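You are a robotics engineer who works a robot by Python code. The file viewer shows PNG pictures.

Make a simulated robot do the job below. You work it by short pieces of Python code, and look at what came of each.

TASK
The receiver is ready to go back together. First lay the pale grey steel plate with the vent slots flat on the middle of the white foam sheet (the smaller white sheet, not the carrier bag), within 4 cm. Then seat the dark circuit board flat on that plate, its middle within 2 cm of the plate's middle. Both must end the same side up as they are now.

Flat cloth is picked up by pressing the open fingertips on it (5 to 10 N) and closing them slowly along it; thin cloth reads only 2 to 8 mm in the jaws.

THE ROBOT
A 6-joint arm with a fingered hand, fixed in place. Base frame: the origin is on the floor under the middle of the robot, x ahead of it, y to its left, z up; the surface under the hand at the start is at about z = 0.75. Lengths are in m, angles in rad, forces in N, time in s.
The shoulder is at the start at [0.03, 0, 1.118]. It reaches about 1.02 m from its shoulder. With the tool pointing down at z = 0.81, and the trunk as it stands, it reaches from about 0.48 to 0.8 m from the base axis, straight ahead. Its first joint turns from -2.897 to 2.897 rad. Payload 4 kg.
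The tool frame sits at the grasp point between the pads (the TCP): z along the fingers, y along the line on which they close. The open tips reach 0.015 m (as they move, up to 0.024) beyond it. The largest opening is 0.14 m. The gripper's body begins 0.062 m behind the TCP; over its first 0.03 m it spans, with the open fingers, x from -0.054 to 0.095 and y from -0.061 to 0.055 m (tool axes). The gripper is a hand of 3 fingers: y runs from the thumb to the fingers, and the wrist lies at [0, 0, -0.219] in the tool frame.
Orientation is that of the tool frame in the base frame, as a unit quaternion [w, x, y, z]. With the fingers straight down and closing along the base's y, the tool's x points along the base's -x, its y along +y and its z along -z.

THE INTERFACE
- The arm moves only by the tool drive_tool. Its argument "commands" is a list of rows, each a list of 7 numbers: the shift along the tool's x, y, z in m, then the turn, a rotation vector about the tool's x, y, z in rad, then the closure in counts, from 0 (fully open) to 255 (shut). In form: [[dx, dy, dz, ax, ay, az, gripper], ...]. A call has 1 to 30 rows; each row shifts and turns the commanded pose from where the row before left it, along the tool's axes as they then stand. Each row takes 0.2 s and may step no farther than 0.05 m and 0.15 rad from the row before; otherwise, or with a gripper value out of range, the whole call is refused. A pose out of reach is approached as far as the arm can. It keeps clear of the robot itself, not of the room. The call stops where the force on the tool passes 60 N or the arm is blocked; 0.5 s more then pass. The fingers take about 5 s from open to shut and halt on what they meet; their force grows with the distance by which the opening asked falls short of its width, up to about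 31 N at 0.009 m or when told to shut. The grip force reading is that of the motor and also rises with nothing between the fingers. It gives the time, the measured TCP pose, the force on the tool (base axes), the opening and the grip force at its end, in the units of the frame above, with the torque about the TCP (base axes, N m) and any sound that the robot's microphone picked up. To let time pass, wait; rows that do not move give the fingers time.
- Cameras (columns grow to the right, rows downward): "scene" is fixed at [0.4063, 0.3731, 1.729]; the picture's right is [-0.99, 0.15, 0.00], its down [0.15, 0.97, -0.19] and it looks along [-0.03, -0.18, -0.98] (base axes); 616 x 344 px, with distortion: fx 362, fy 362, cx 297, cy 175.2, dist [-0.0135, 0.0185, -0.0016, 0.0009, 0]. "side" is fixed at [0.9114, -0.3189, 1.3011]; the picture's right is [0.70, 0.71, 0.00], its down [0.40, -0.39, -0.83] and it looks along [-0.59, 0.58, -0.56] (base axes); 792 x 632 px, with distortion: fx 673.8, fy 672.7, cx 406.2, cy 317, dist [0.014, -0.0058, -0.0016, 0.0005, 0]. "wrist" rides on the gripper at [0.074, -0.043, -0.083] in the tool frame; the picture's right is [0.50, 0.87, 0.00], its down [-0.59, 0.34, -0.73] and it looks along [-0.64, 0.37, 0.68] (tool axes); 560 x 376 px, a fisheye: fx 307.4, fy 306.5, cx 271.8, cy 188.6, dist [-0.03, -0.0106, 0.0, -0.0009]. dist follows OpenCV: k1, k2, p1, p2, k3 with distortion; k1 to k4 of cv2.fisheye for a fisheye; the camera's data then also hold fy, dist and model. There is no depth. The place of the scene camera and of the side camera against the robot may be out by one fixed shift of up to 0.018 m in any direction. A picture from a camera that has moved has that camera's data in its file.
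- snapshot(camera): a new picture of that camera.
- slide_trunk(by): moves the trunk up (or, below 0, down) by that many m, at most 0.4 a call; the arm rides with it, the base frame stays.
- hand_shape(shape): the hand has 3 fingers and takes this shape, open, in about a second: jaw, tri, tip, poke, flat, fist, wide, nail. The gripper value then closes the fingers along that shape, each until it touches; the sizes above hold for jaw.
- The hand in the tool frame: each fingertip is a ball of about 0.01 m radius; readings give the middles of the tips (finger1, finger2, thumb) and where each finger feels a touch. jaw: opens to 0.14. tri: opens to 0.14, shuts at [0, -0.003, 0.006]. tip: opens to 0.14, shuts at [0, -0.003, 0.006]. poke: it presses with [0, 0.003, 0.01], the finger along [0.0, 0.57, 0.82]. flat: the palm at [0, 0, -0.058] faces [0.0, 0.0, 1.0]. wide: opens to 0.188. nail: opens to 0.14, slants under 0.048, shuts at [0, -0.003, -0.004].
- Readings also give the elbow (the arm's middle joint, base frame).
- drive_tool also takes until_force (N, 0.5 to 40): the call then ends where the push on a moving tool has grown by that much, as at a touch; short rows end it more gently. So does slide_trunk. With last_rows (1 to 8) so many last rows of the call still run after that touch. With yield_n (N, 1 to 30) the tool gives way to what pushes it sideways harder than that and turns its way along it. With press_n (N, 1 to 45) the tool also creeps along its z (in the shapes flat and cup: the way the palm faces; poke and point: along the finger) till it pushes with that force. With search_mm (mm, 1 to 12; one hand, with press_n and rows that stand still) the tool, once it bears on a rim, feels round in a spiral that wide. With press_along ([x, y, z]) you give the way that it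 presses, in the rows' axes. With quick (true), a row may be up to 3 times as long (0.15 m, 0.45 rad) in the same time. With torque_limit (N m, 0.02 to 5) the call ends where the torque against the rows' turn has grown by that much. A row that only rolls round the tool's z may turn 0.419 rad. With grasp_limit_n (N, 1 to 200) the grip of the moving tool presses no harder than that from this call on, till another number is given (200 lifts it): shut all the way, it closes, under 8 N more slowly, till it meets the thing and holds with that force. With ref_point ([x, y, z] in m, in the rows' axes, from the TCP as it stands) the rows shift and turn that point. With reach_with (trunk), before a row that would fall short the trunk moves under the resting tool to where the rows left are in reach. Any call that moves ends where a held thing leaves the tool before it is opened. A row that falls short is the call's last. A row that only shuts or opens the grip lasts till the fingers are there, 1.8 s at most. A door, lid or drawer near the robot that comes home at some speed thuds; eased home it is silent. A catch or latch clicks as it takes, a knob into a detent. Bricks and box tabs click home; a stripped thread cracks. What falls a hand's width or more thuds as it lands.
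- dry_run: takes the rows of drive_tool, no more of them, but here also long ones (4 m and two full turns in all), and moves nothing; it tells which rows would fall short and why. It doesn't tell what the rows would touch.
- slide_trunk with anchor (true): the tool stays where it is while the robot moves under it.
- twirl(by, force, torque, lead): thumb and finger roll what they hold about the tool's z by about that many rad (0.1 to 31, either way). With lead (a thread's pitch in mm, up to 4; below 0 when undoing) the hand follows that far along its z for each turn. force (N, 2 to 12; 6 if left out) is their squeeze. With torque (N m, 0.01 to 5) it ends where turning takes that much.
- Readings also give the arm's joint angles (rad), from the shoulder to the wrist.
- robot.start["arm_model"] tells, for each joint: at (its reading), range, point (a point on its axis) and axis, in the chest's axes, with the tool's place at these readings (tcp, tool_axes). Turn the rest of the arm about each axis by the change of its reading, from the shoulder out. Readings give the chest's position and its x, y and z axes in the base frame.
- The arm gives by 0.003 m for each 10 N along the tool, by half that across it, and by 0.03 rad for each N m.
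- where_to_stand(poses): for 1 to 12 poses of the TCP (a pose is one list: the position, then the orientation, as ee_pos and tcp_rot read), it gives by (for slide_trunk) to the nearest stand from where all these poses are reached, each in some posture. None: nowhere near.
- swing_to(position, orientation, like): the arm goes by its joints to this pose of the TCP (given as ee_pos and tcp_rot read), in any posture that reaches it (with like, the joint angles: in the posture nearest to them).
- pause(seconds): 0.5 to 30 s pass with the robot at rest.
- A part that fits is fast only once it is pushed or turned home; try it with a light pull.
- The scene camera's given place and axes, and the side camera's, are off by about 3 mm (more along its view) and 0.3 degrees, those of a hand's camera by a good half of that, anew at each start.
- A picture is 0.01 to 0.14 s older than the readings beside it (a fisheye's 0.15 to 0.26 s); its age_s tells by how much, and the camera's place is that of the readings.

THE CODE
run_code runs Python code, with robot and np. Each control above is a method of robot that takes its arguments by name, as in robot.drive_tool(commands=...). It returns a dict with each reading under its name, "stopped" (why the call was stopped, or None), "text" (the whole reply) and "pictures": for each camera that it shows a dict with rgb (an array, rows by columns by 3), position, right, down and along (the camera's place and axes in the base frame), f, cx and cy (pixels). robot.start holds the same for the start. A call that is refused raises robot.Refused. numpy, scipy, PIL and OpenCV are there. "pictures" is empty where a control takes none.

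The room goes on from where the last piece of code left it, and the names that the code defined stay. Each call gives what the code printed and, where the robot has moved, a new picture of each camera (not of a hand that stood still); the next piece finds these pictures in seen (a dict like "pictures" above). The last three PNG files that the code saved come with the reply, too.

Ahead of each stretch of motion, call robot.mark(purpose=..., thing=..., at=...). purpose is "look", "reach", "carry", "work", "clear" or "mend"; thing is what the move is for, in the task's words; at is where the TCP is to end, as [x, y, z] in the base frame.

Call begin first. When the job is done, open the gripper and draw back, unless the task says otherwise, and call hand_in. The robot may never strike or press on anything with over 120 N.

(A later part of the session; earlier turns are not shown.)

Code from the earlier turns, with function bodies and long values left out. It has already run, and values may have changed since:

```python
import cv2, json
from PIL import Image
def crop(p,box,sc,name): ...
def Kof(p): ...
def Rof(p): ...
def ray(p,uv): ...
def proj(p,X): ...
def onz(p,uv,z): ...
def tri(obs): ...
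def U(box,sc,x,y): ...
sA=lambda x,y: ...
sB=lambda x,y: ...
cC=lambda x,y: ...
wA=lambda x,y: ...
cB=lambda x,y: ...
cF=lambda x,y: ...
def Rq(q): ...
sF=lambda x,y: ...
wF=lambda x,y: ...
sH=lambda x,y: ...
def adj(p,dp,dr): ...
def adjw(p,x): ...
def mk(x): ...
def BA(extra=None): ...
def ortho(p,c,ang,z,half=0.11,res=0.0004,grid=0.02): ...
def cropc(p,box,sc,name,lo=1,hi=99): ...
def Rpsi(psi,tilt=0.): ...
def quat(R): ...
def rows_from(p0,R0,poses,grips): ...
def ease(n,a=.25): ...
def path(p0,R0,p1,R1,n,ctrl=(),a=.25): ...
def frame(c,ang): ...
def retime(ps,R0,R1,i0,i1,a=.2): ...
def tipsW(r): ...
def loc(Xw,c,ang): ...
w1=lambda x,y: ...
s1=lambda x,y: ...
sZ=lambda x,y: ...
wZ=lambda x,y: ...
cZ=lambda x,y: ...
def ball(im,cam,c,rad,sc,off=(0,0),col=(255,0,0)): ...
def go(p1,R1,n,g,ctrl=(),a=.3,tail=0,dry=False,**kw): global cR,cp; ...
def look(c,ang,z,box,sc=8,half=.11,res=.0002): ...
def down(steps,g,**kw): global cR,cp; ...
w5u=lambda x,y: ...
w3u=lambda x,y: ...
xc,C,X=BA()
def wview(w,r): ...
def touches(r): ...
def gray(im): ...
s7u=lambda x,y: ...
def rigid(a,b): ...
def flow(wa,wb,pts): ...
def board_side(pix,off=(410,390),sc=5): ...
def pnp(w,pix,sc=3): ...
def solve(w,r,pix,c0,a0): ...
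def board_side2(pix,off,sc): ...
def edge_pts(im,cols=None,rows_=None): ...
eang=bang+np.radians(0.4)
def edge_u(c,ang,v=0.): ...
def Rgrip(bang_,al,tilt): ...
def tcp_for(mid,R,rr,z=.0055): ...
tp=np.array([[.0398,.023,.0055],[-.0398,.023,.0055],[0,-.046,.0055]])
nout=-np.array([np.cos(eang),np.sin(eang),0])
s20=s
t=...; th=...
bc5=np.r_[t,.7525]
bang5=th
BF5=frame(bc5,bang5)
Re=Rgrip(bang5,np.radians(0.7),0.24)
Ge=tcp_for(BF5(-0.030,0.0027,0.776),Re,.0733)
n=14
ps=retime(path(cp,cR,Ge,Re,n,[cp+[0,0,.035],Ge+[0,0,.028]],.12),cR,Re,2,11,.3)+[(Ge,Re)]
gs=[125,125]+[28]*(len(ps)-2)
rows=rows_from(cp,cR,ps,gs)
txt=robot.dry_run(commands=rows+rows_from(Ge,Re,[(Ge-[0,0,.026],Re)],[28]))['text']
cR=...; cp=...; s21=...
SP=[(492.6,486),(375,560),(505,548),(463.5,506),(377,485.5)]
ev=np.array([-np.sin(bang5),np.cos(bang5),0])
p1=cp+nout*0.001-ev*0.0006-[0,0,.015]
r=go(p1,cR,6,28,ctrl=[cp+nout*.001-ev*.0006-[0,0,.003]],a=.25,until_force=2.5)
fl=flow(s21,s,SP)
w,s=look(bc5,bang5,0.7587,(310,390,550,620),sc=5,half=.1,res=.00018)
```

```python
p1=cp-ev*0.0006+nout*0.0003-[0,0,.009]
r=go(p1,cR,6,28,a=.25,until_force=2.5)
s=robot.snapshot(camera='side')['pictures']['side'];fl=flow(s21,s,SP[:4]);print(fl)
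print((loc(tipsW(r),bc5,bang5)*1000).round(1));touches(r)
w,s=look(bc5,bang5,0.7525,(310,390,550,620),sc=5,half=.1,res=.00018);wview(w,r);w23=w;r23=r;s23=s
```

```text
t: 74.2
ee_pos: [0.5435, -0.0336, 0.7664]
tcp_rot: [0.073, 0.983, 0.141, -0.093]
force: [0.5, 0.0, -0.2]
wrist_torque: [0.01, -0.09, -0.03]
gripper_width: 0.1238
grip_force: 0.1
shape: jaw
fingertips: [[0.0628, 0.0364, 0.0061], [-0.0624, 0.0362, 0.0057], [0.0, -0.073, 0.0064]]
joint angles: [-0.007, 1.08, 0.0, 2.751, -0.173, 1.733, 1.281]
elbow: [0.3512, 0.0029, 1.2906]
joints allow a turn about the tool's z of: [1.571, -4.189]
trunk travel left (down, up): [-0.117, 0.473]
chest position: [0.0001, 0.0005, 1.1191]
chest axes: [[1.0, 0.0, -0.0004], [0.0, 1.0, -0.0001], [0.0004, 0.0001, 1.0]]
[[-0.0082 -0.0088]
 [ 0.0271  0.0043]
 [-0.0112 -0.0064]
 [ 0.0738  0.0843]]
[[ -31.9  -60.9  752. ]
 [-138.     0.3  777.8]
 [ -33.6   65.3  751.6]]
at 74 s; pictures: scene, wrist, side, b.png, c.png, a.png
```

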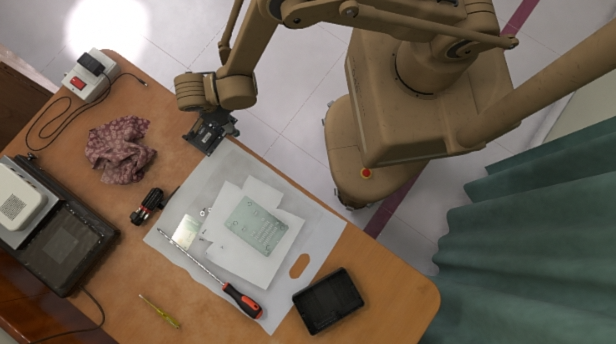

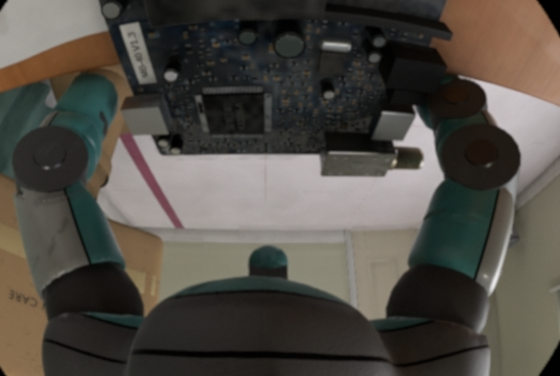

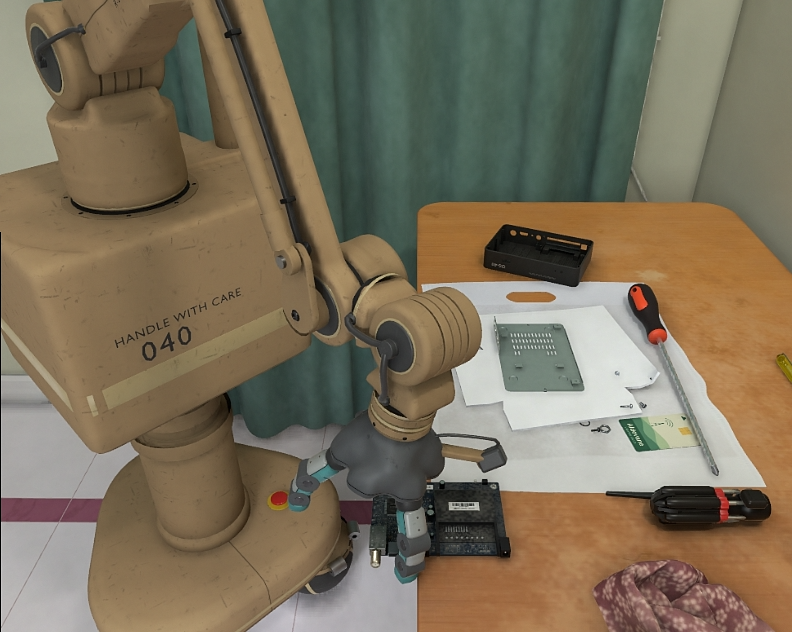

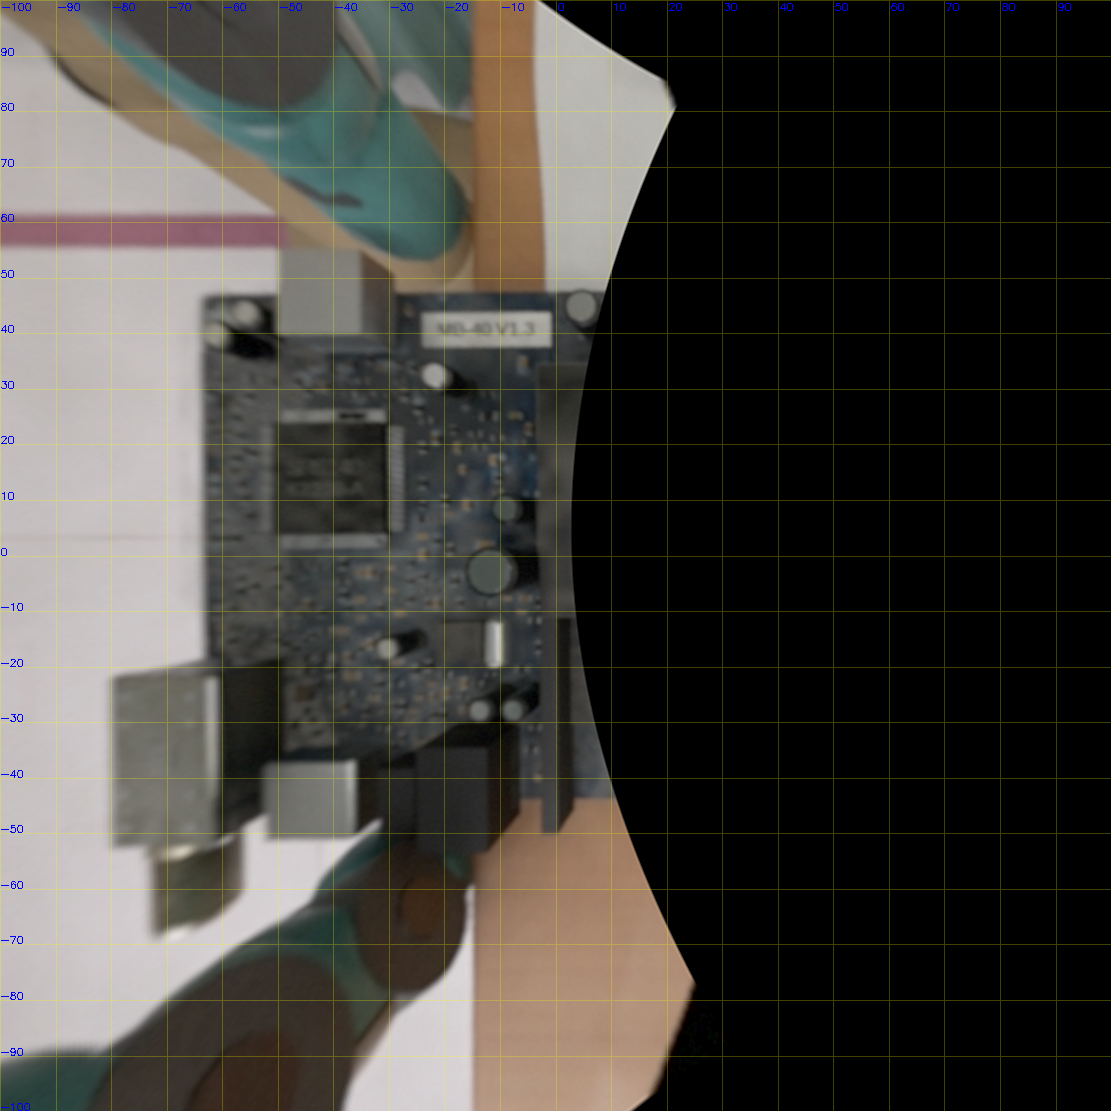

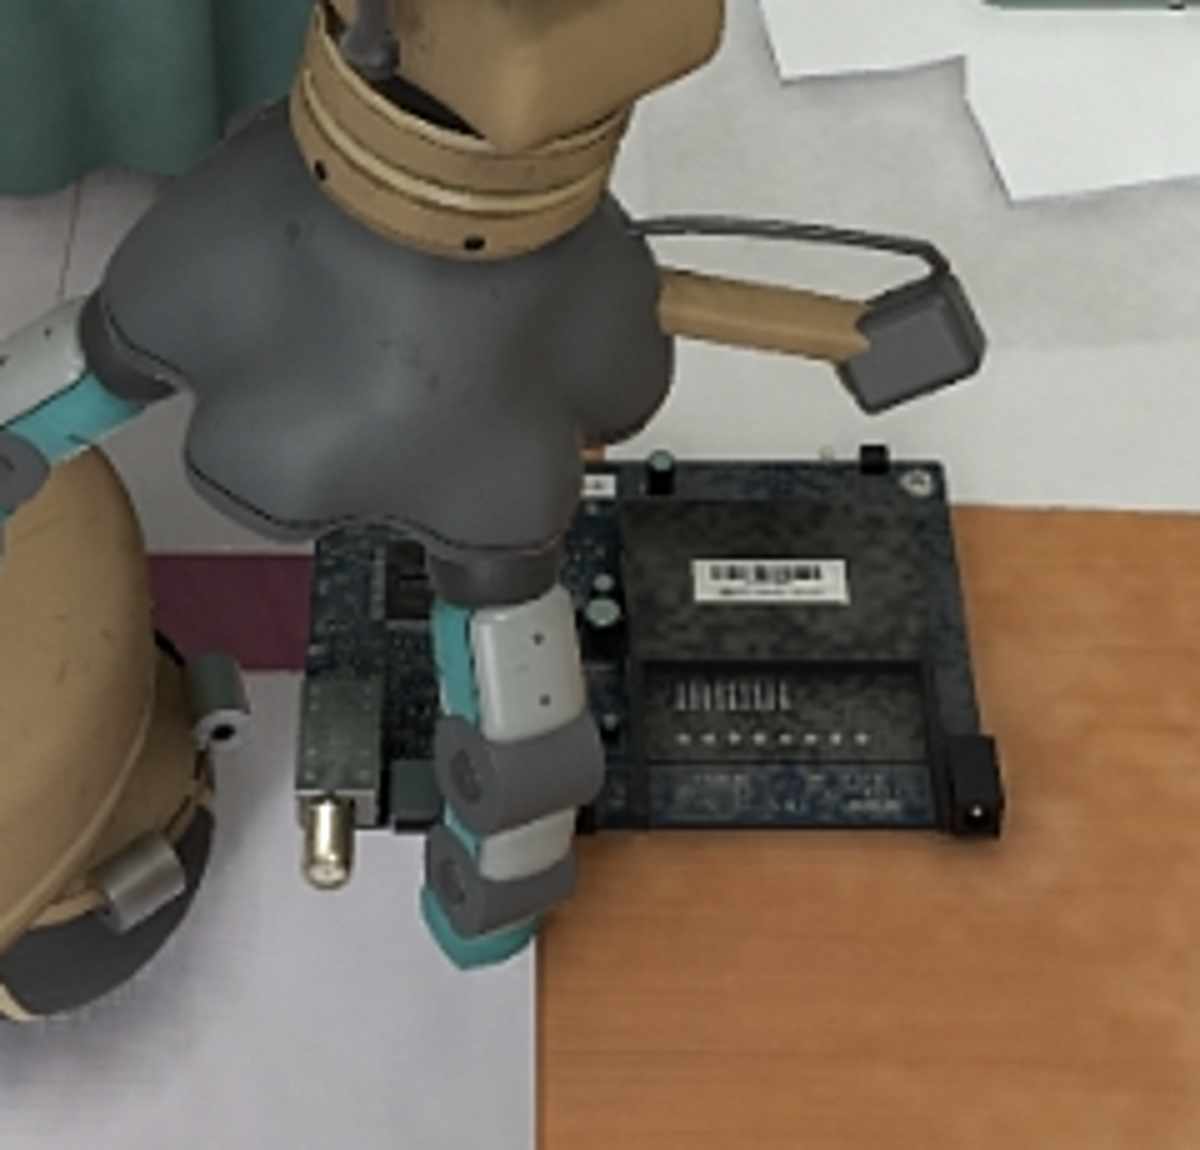

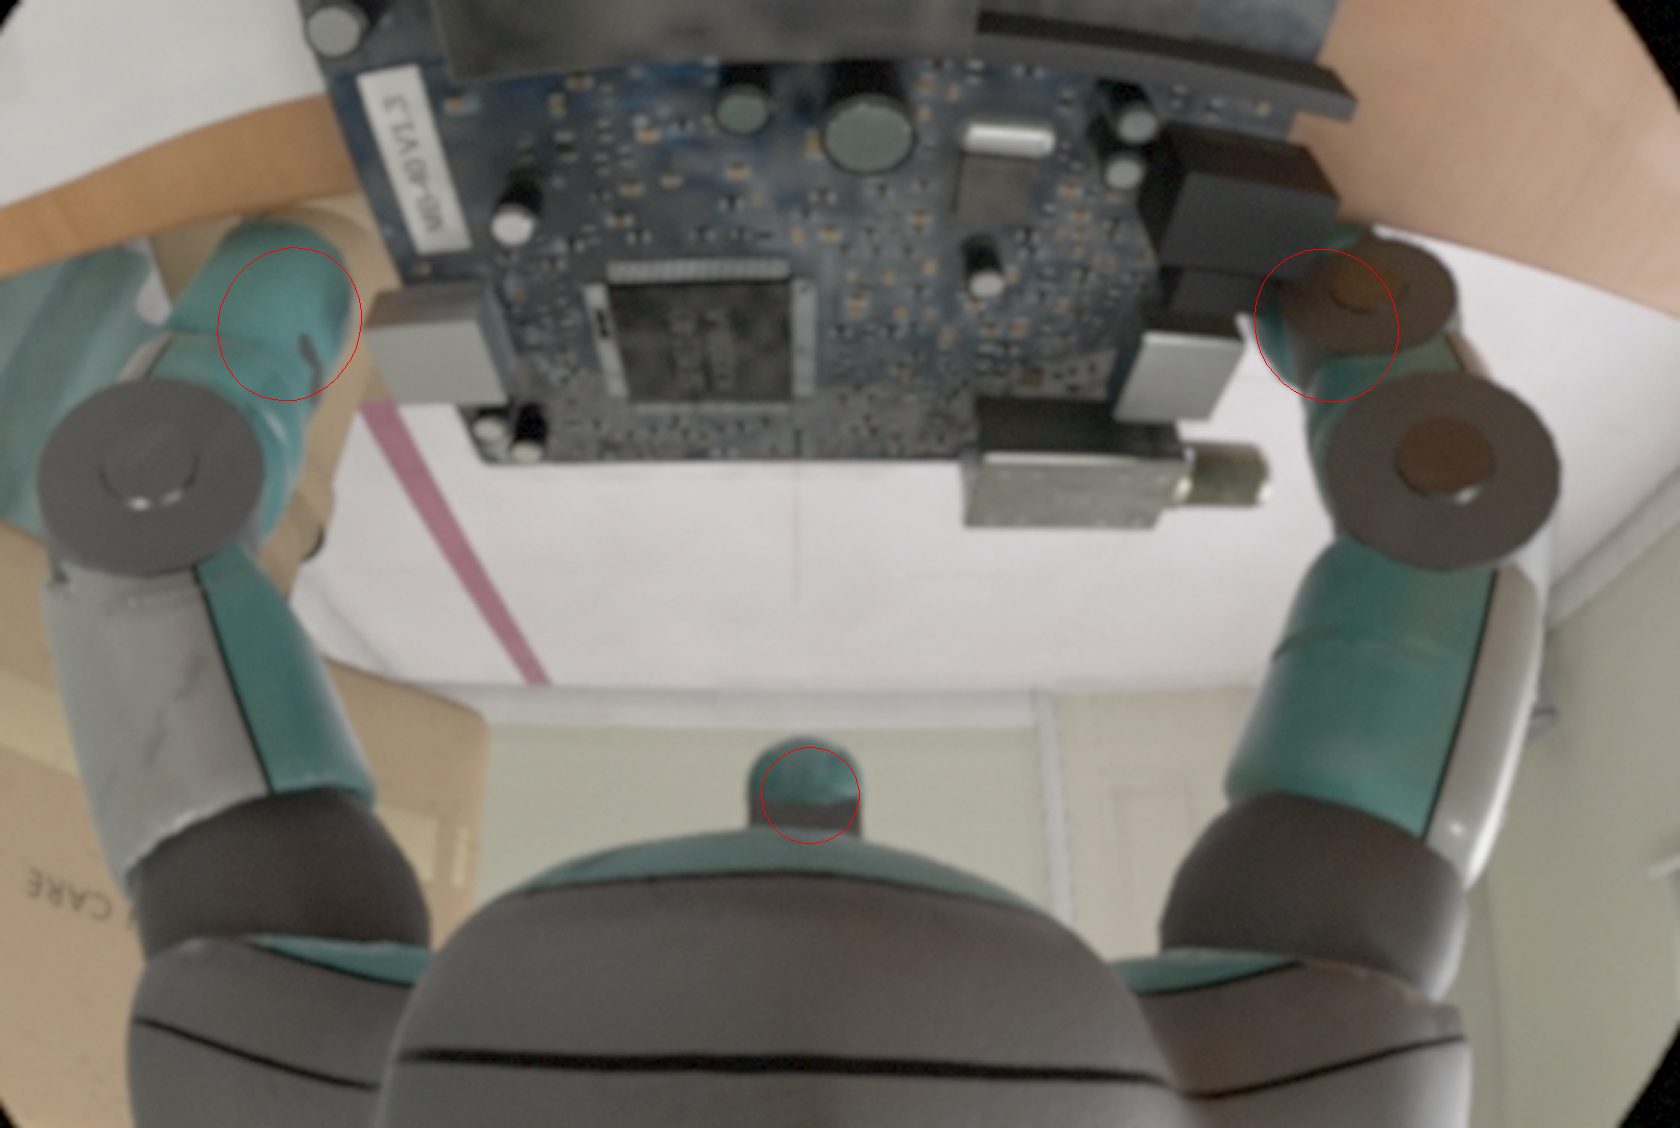

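```python
import inspect
sc24=robot.snapshot(camera='scene')['pictures']['scene'];s24=robot.snapshot(camera='side')['pictures']['side'];w24=robot.snapshot(camera='wrist')['pictures']['wrist']
Image.fromarray(cv2.resize(sc24['rgb'],None,fx=2.5,fy=2.5,interpolation=cv2.INTER_CUBIC)).save('b.png')
Image.fromarray(cv2.resize(s24['rgb'],None,fx=2,fy=2,interpolation=cv2.INTER_CUBIC)).save('c.png')
wview(w24,r23)
```

```text
at 74 s; pictures: b.png, c.png, a.png
```

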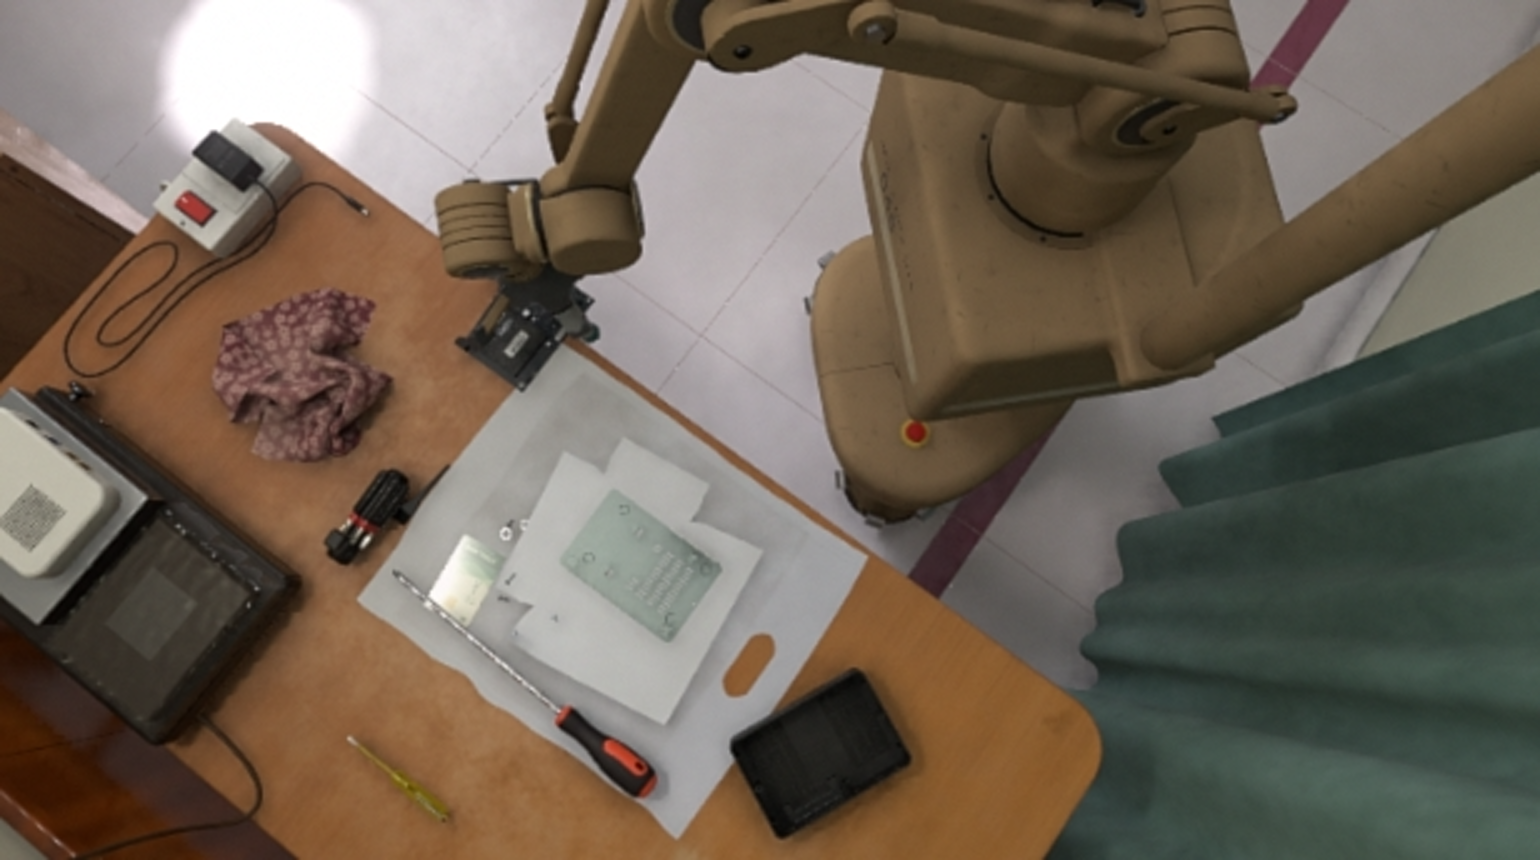

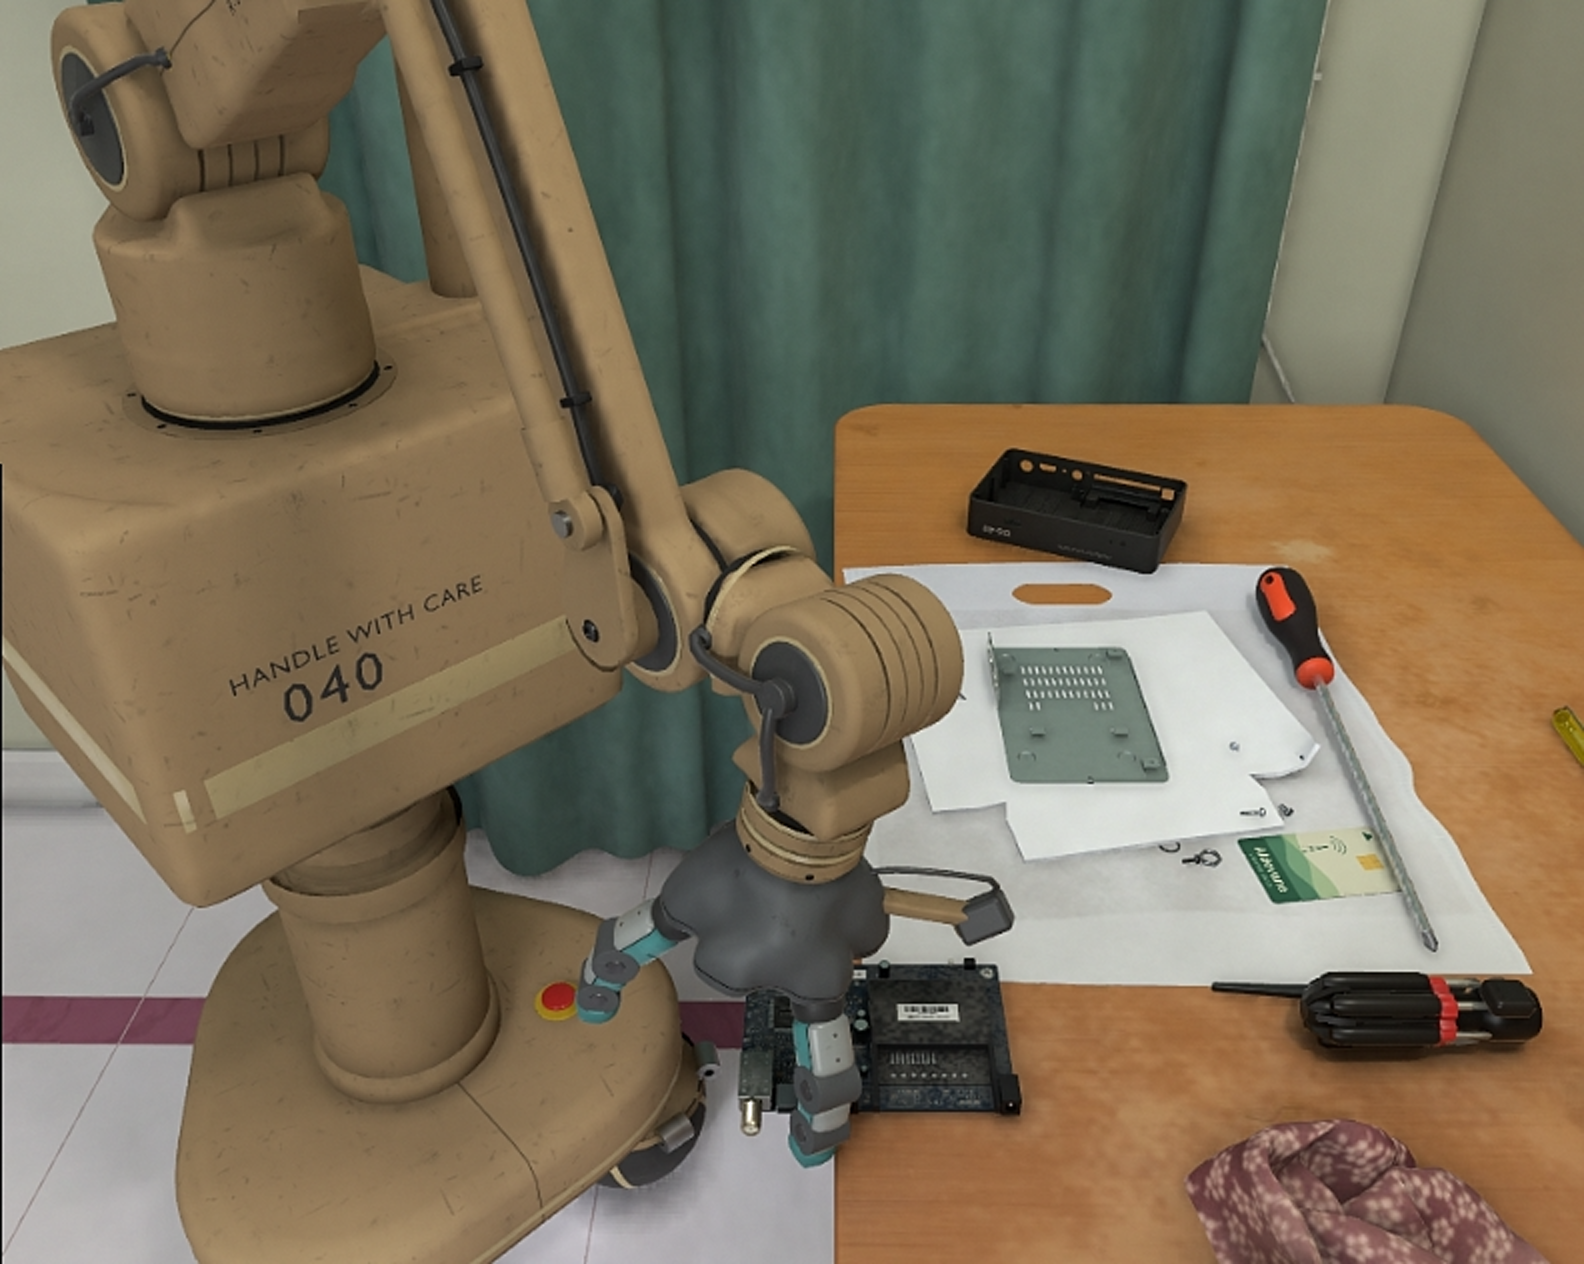

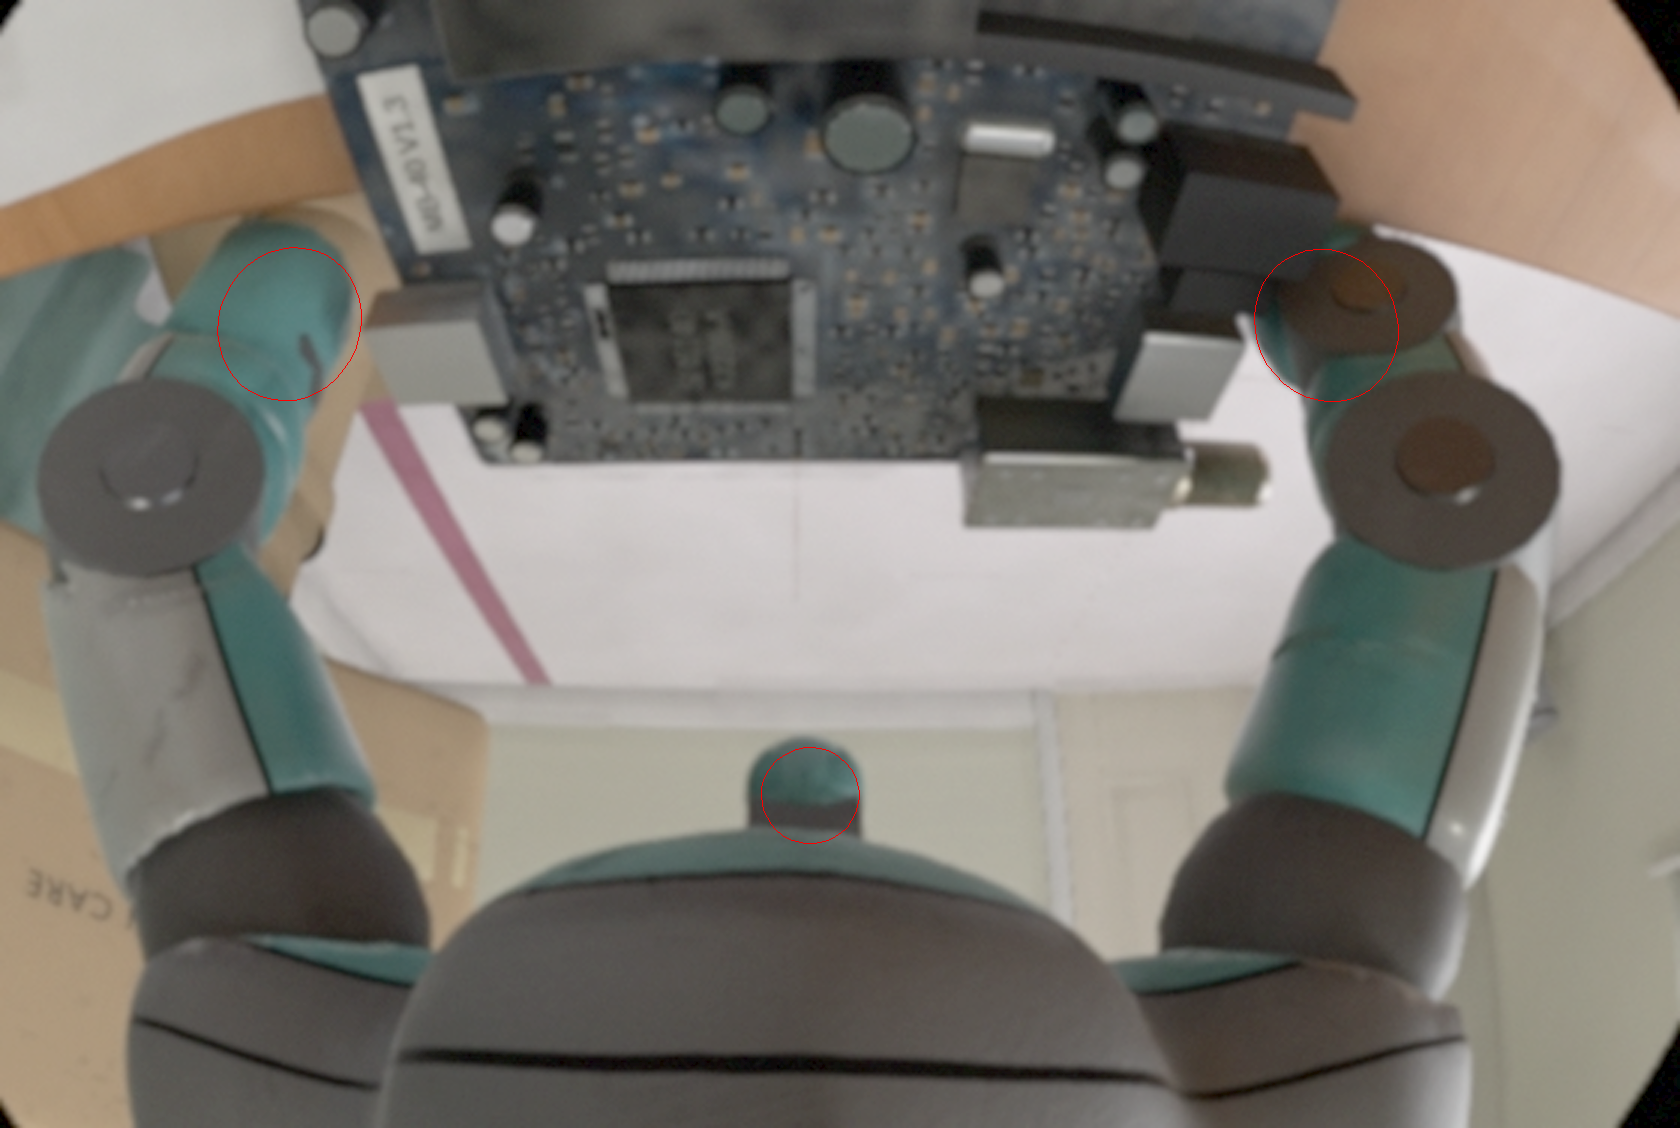

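```python
pc0=np.array([0.495,0.306,0.755]);pa0=np.radians(134.5)
Image.fromarray(ortho({**C['side'],'rgb':s24['rgb']},pc0,pa0,0.755,half=.12,res=.0002,grid=.01)).save('a.png')
Image.fromarray(ortho({**C['scene'],'rgb':sc24['rgb']},pc0,pa0,0.755,half=.12,res=.0002,grid=.01)).save('b.png')
Image.fromarray(ortho({**C['scene'],'rgb':sc24['rgb']},pc0,pa0,0.754,half=.2,res=.00035,grid=.02)).save('c.png')
```

```text
at 74 s; pictures: a.png, b.png, c.png
```

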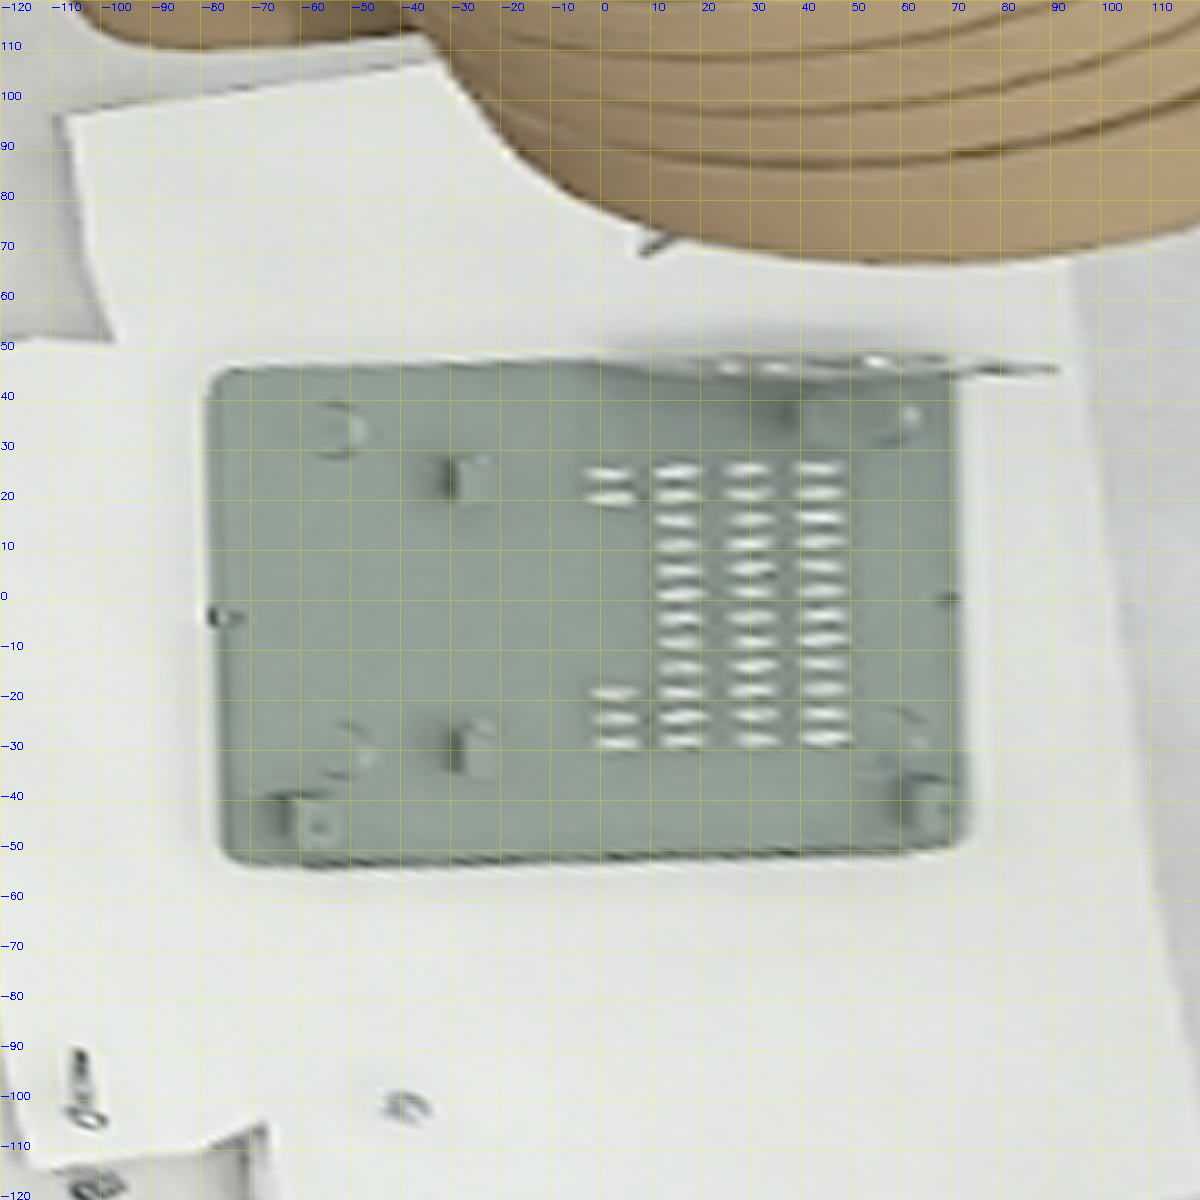

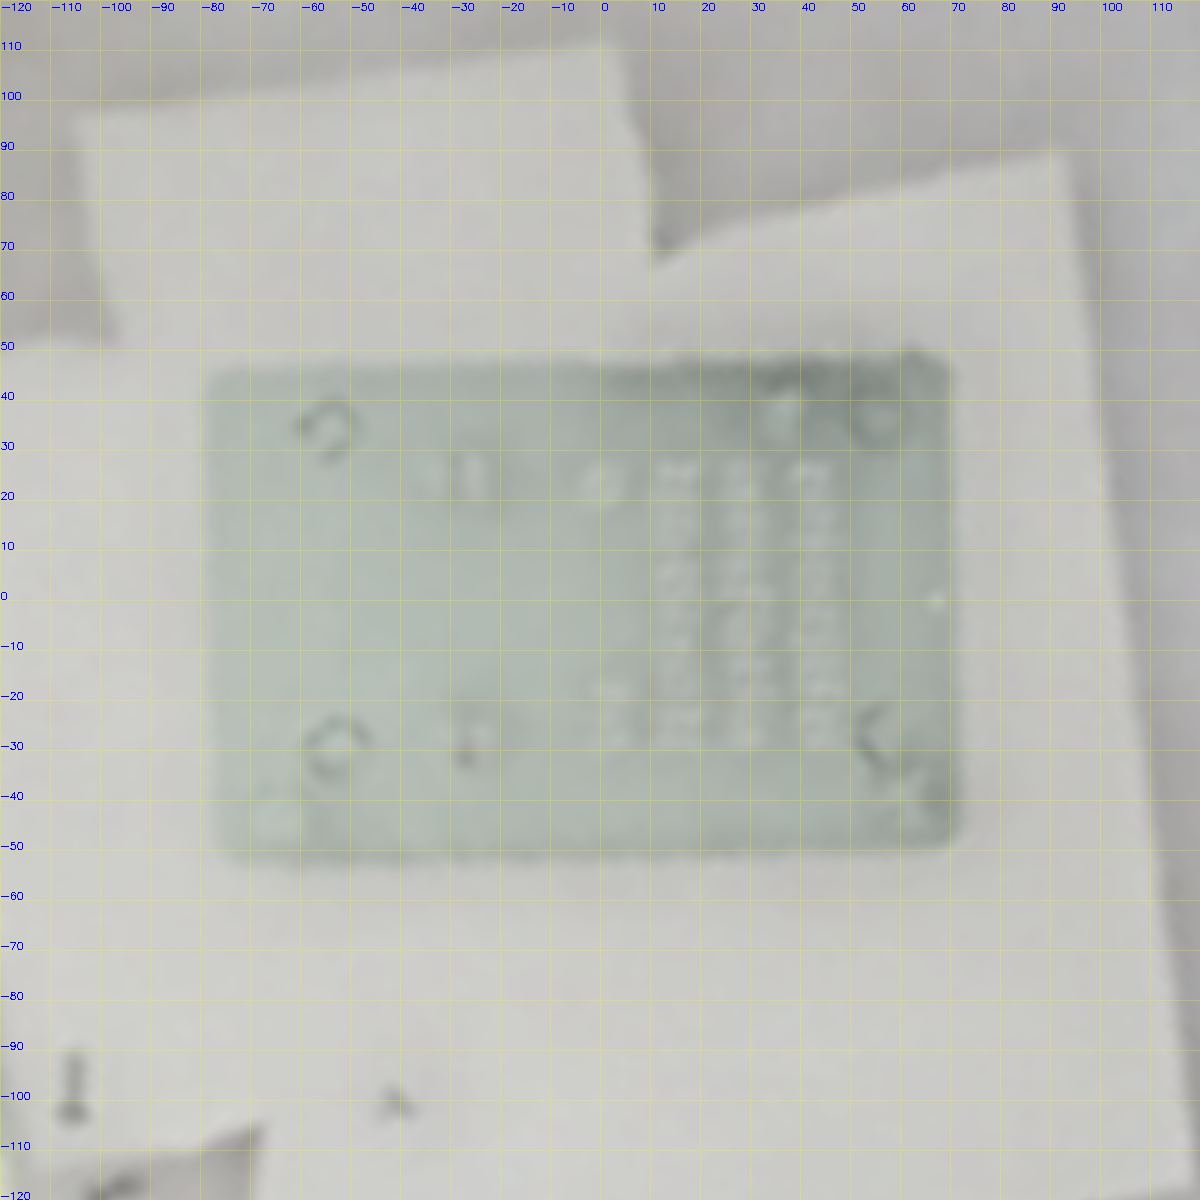

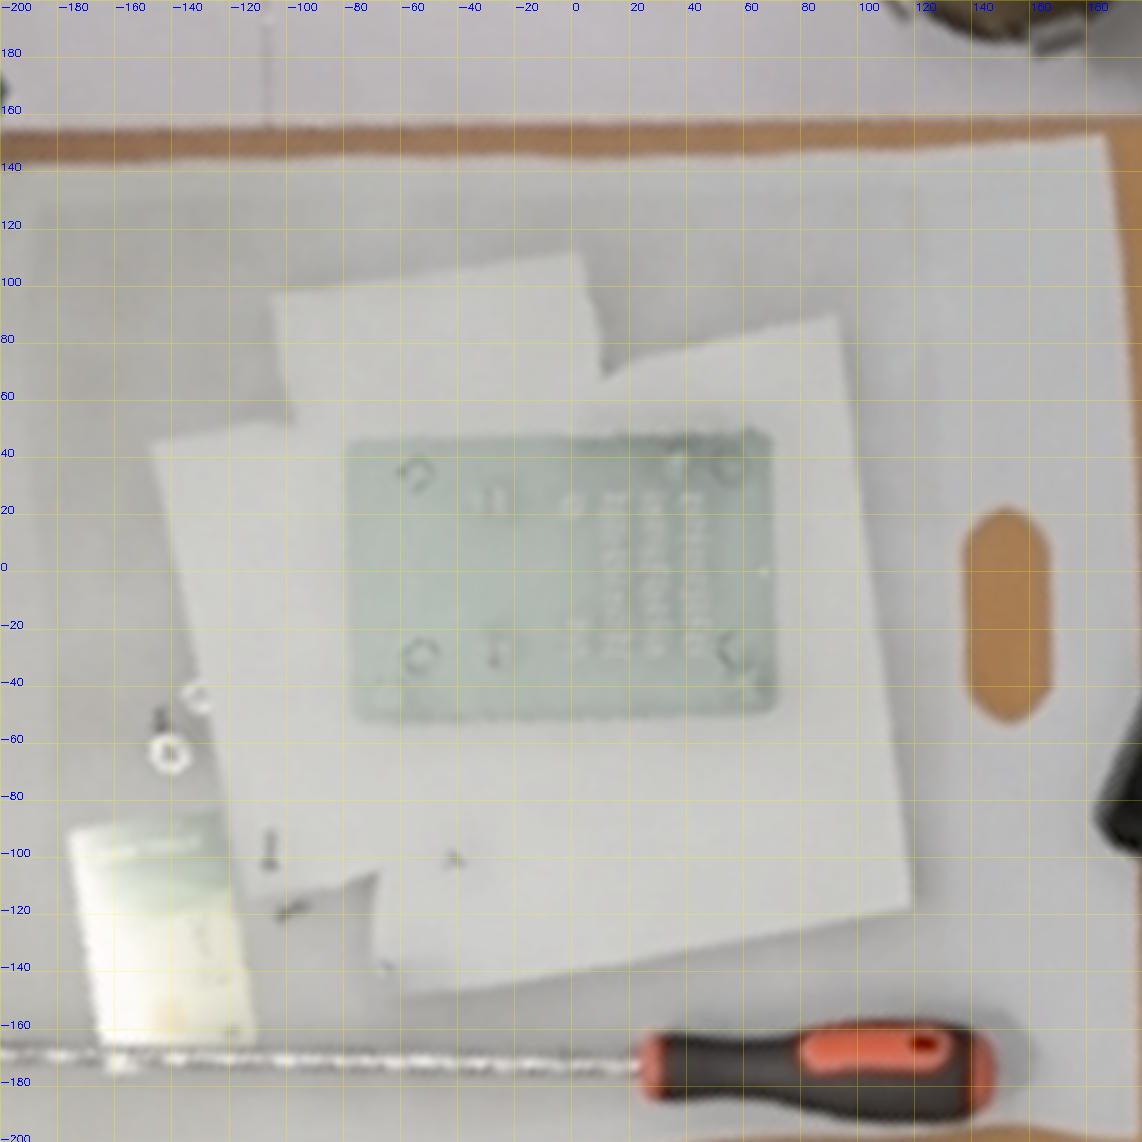

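```python
pc1=frame(pc0,pa0)(-.003,-.002,.755);pa1=np.radians(135.8);print(pc1)
robot.mark(purpose='reach',thing='dark circuit board',at=[float(x) for x in cp-nout*.0012])
d=cR.T@(-nout*.0006)
rows=[[*map(float,d),0,0,0,255]]*2+[[0,0,0,0,0,0,255]]*2
r24=robot.drive_tool(commands=rows,grasp_limit_n=12);print(r24['text']);cp=cp-nout*.0012
touches(r24);print(loc(tipsW(r24),bc5,bang5))
w25,s25=look(bc5,bang5,.7525,(330,440,540,610),sc=6);wview(w25,r24)
print(flow(s24,s25,SP))
```

```text
[0.4985 0.3053 0.755 ]
t: 80.3
ee_pos: [0.5451, -0.0321, 0.7643]
tcp_rot: [0.073, 0.983, 0.141, -0.093]
force: [0.0, 0.1, 0.0]
mean force: [-0.35, 0.18, -0.18]
wrist_torque: [-0.02, 0.03, 0.0]
gripper_width: 0.0759
grip_force: 11.4
shape: jaw
fingertips: [[0.0526, 0.0308, 0.0051], [-0.002, 0.0006, -0.0001], [0.0, -0.0633, 0.0053]]
touch: [[0.0541, 0.0262, -0.0057], [0.0011, 0.0009, 0.0107], [0.0038, -0.0579, 0.0027]]
joint angles: [-0.009, 1.082, 0.0, 2.749, -0.173, 1.735, 1.283]
elbow: [0.3515, 0.0027, 1.291]
joints allow a turn about the tool's z of: [1.571, -4.189]
trunk travel left (down, up): [-0.117, 0.473]
chest position: [0.0001, 0.0005, 1.1191]
chest axes: [[1.0, 0.0, -0.0004], [0.0, 1.0, -0.0001], [0.0004, 0.0001, 1.0]]
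touch-centre mm [[  1.5  -4.6 -10.8]
 [  3.1   0.3  10.8]
 [  3.8   5.4  -2.6]]
[[-0.0355 -0.0511  0.7523]
 [-0.0664  0.0019  0.7649]
 [-0.0357  0.0567  0.7517]]
[[ -0.5101  -4.8549]
 [ -1.4156  -5.5164]
 [ -0.6114 -11.3587]
 [ -0.9857  -6.1826]
 [  1.4746  -0.2494]]
at 80 s; pictures: scene, wrist, side, b.png, c.png, a.png
```

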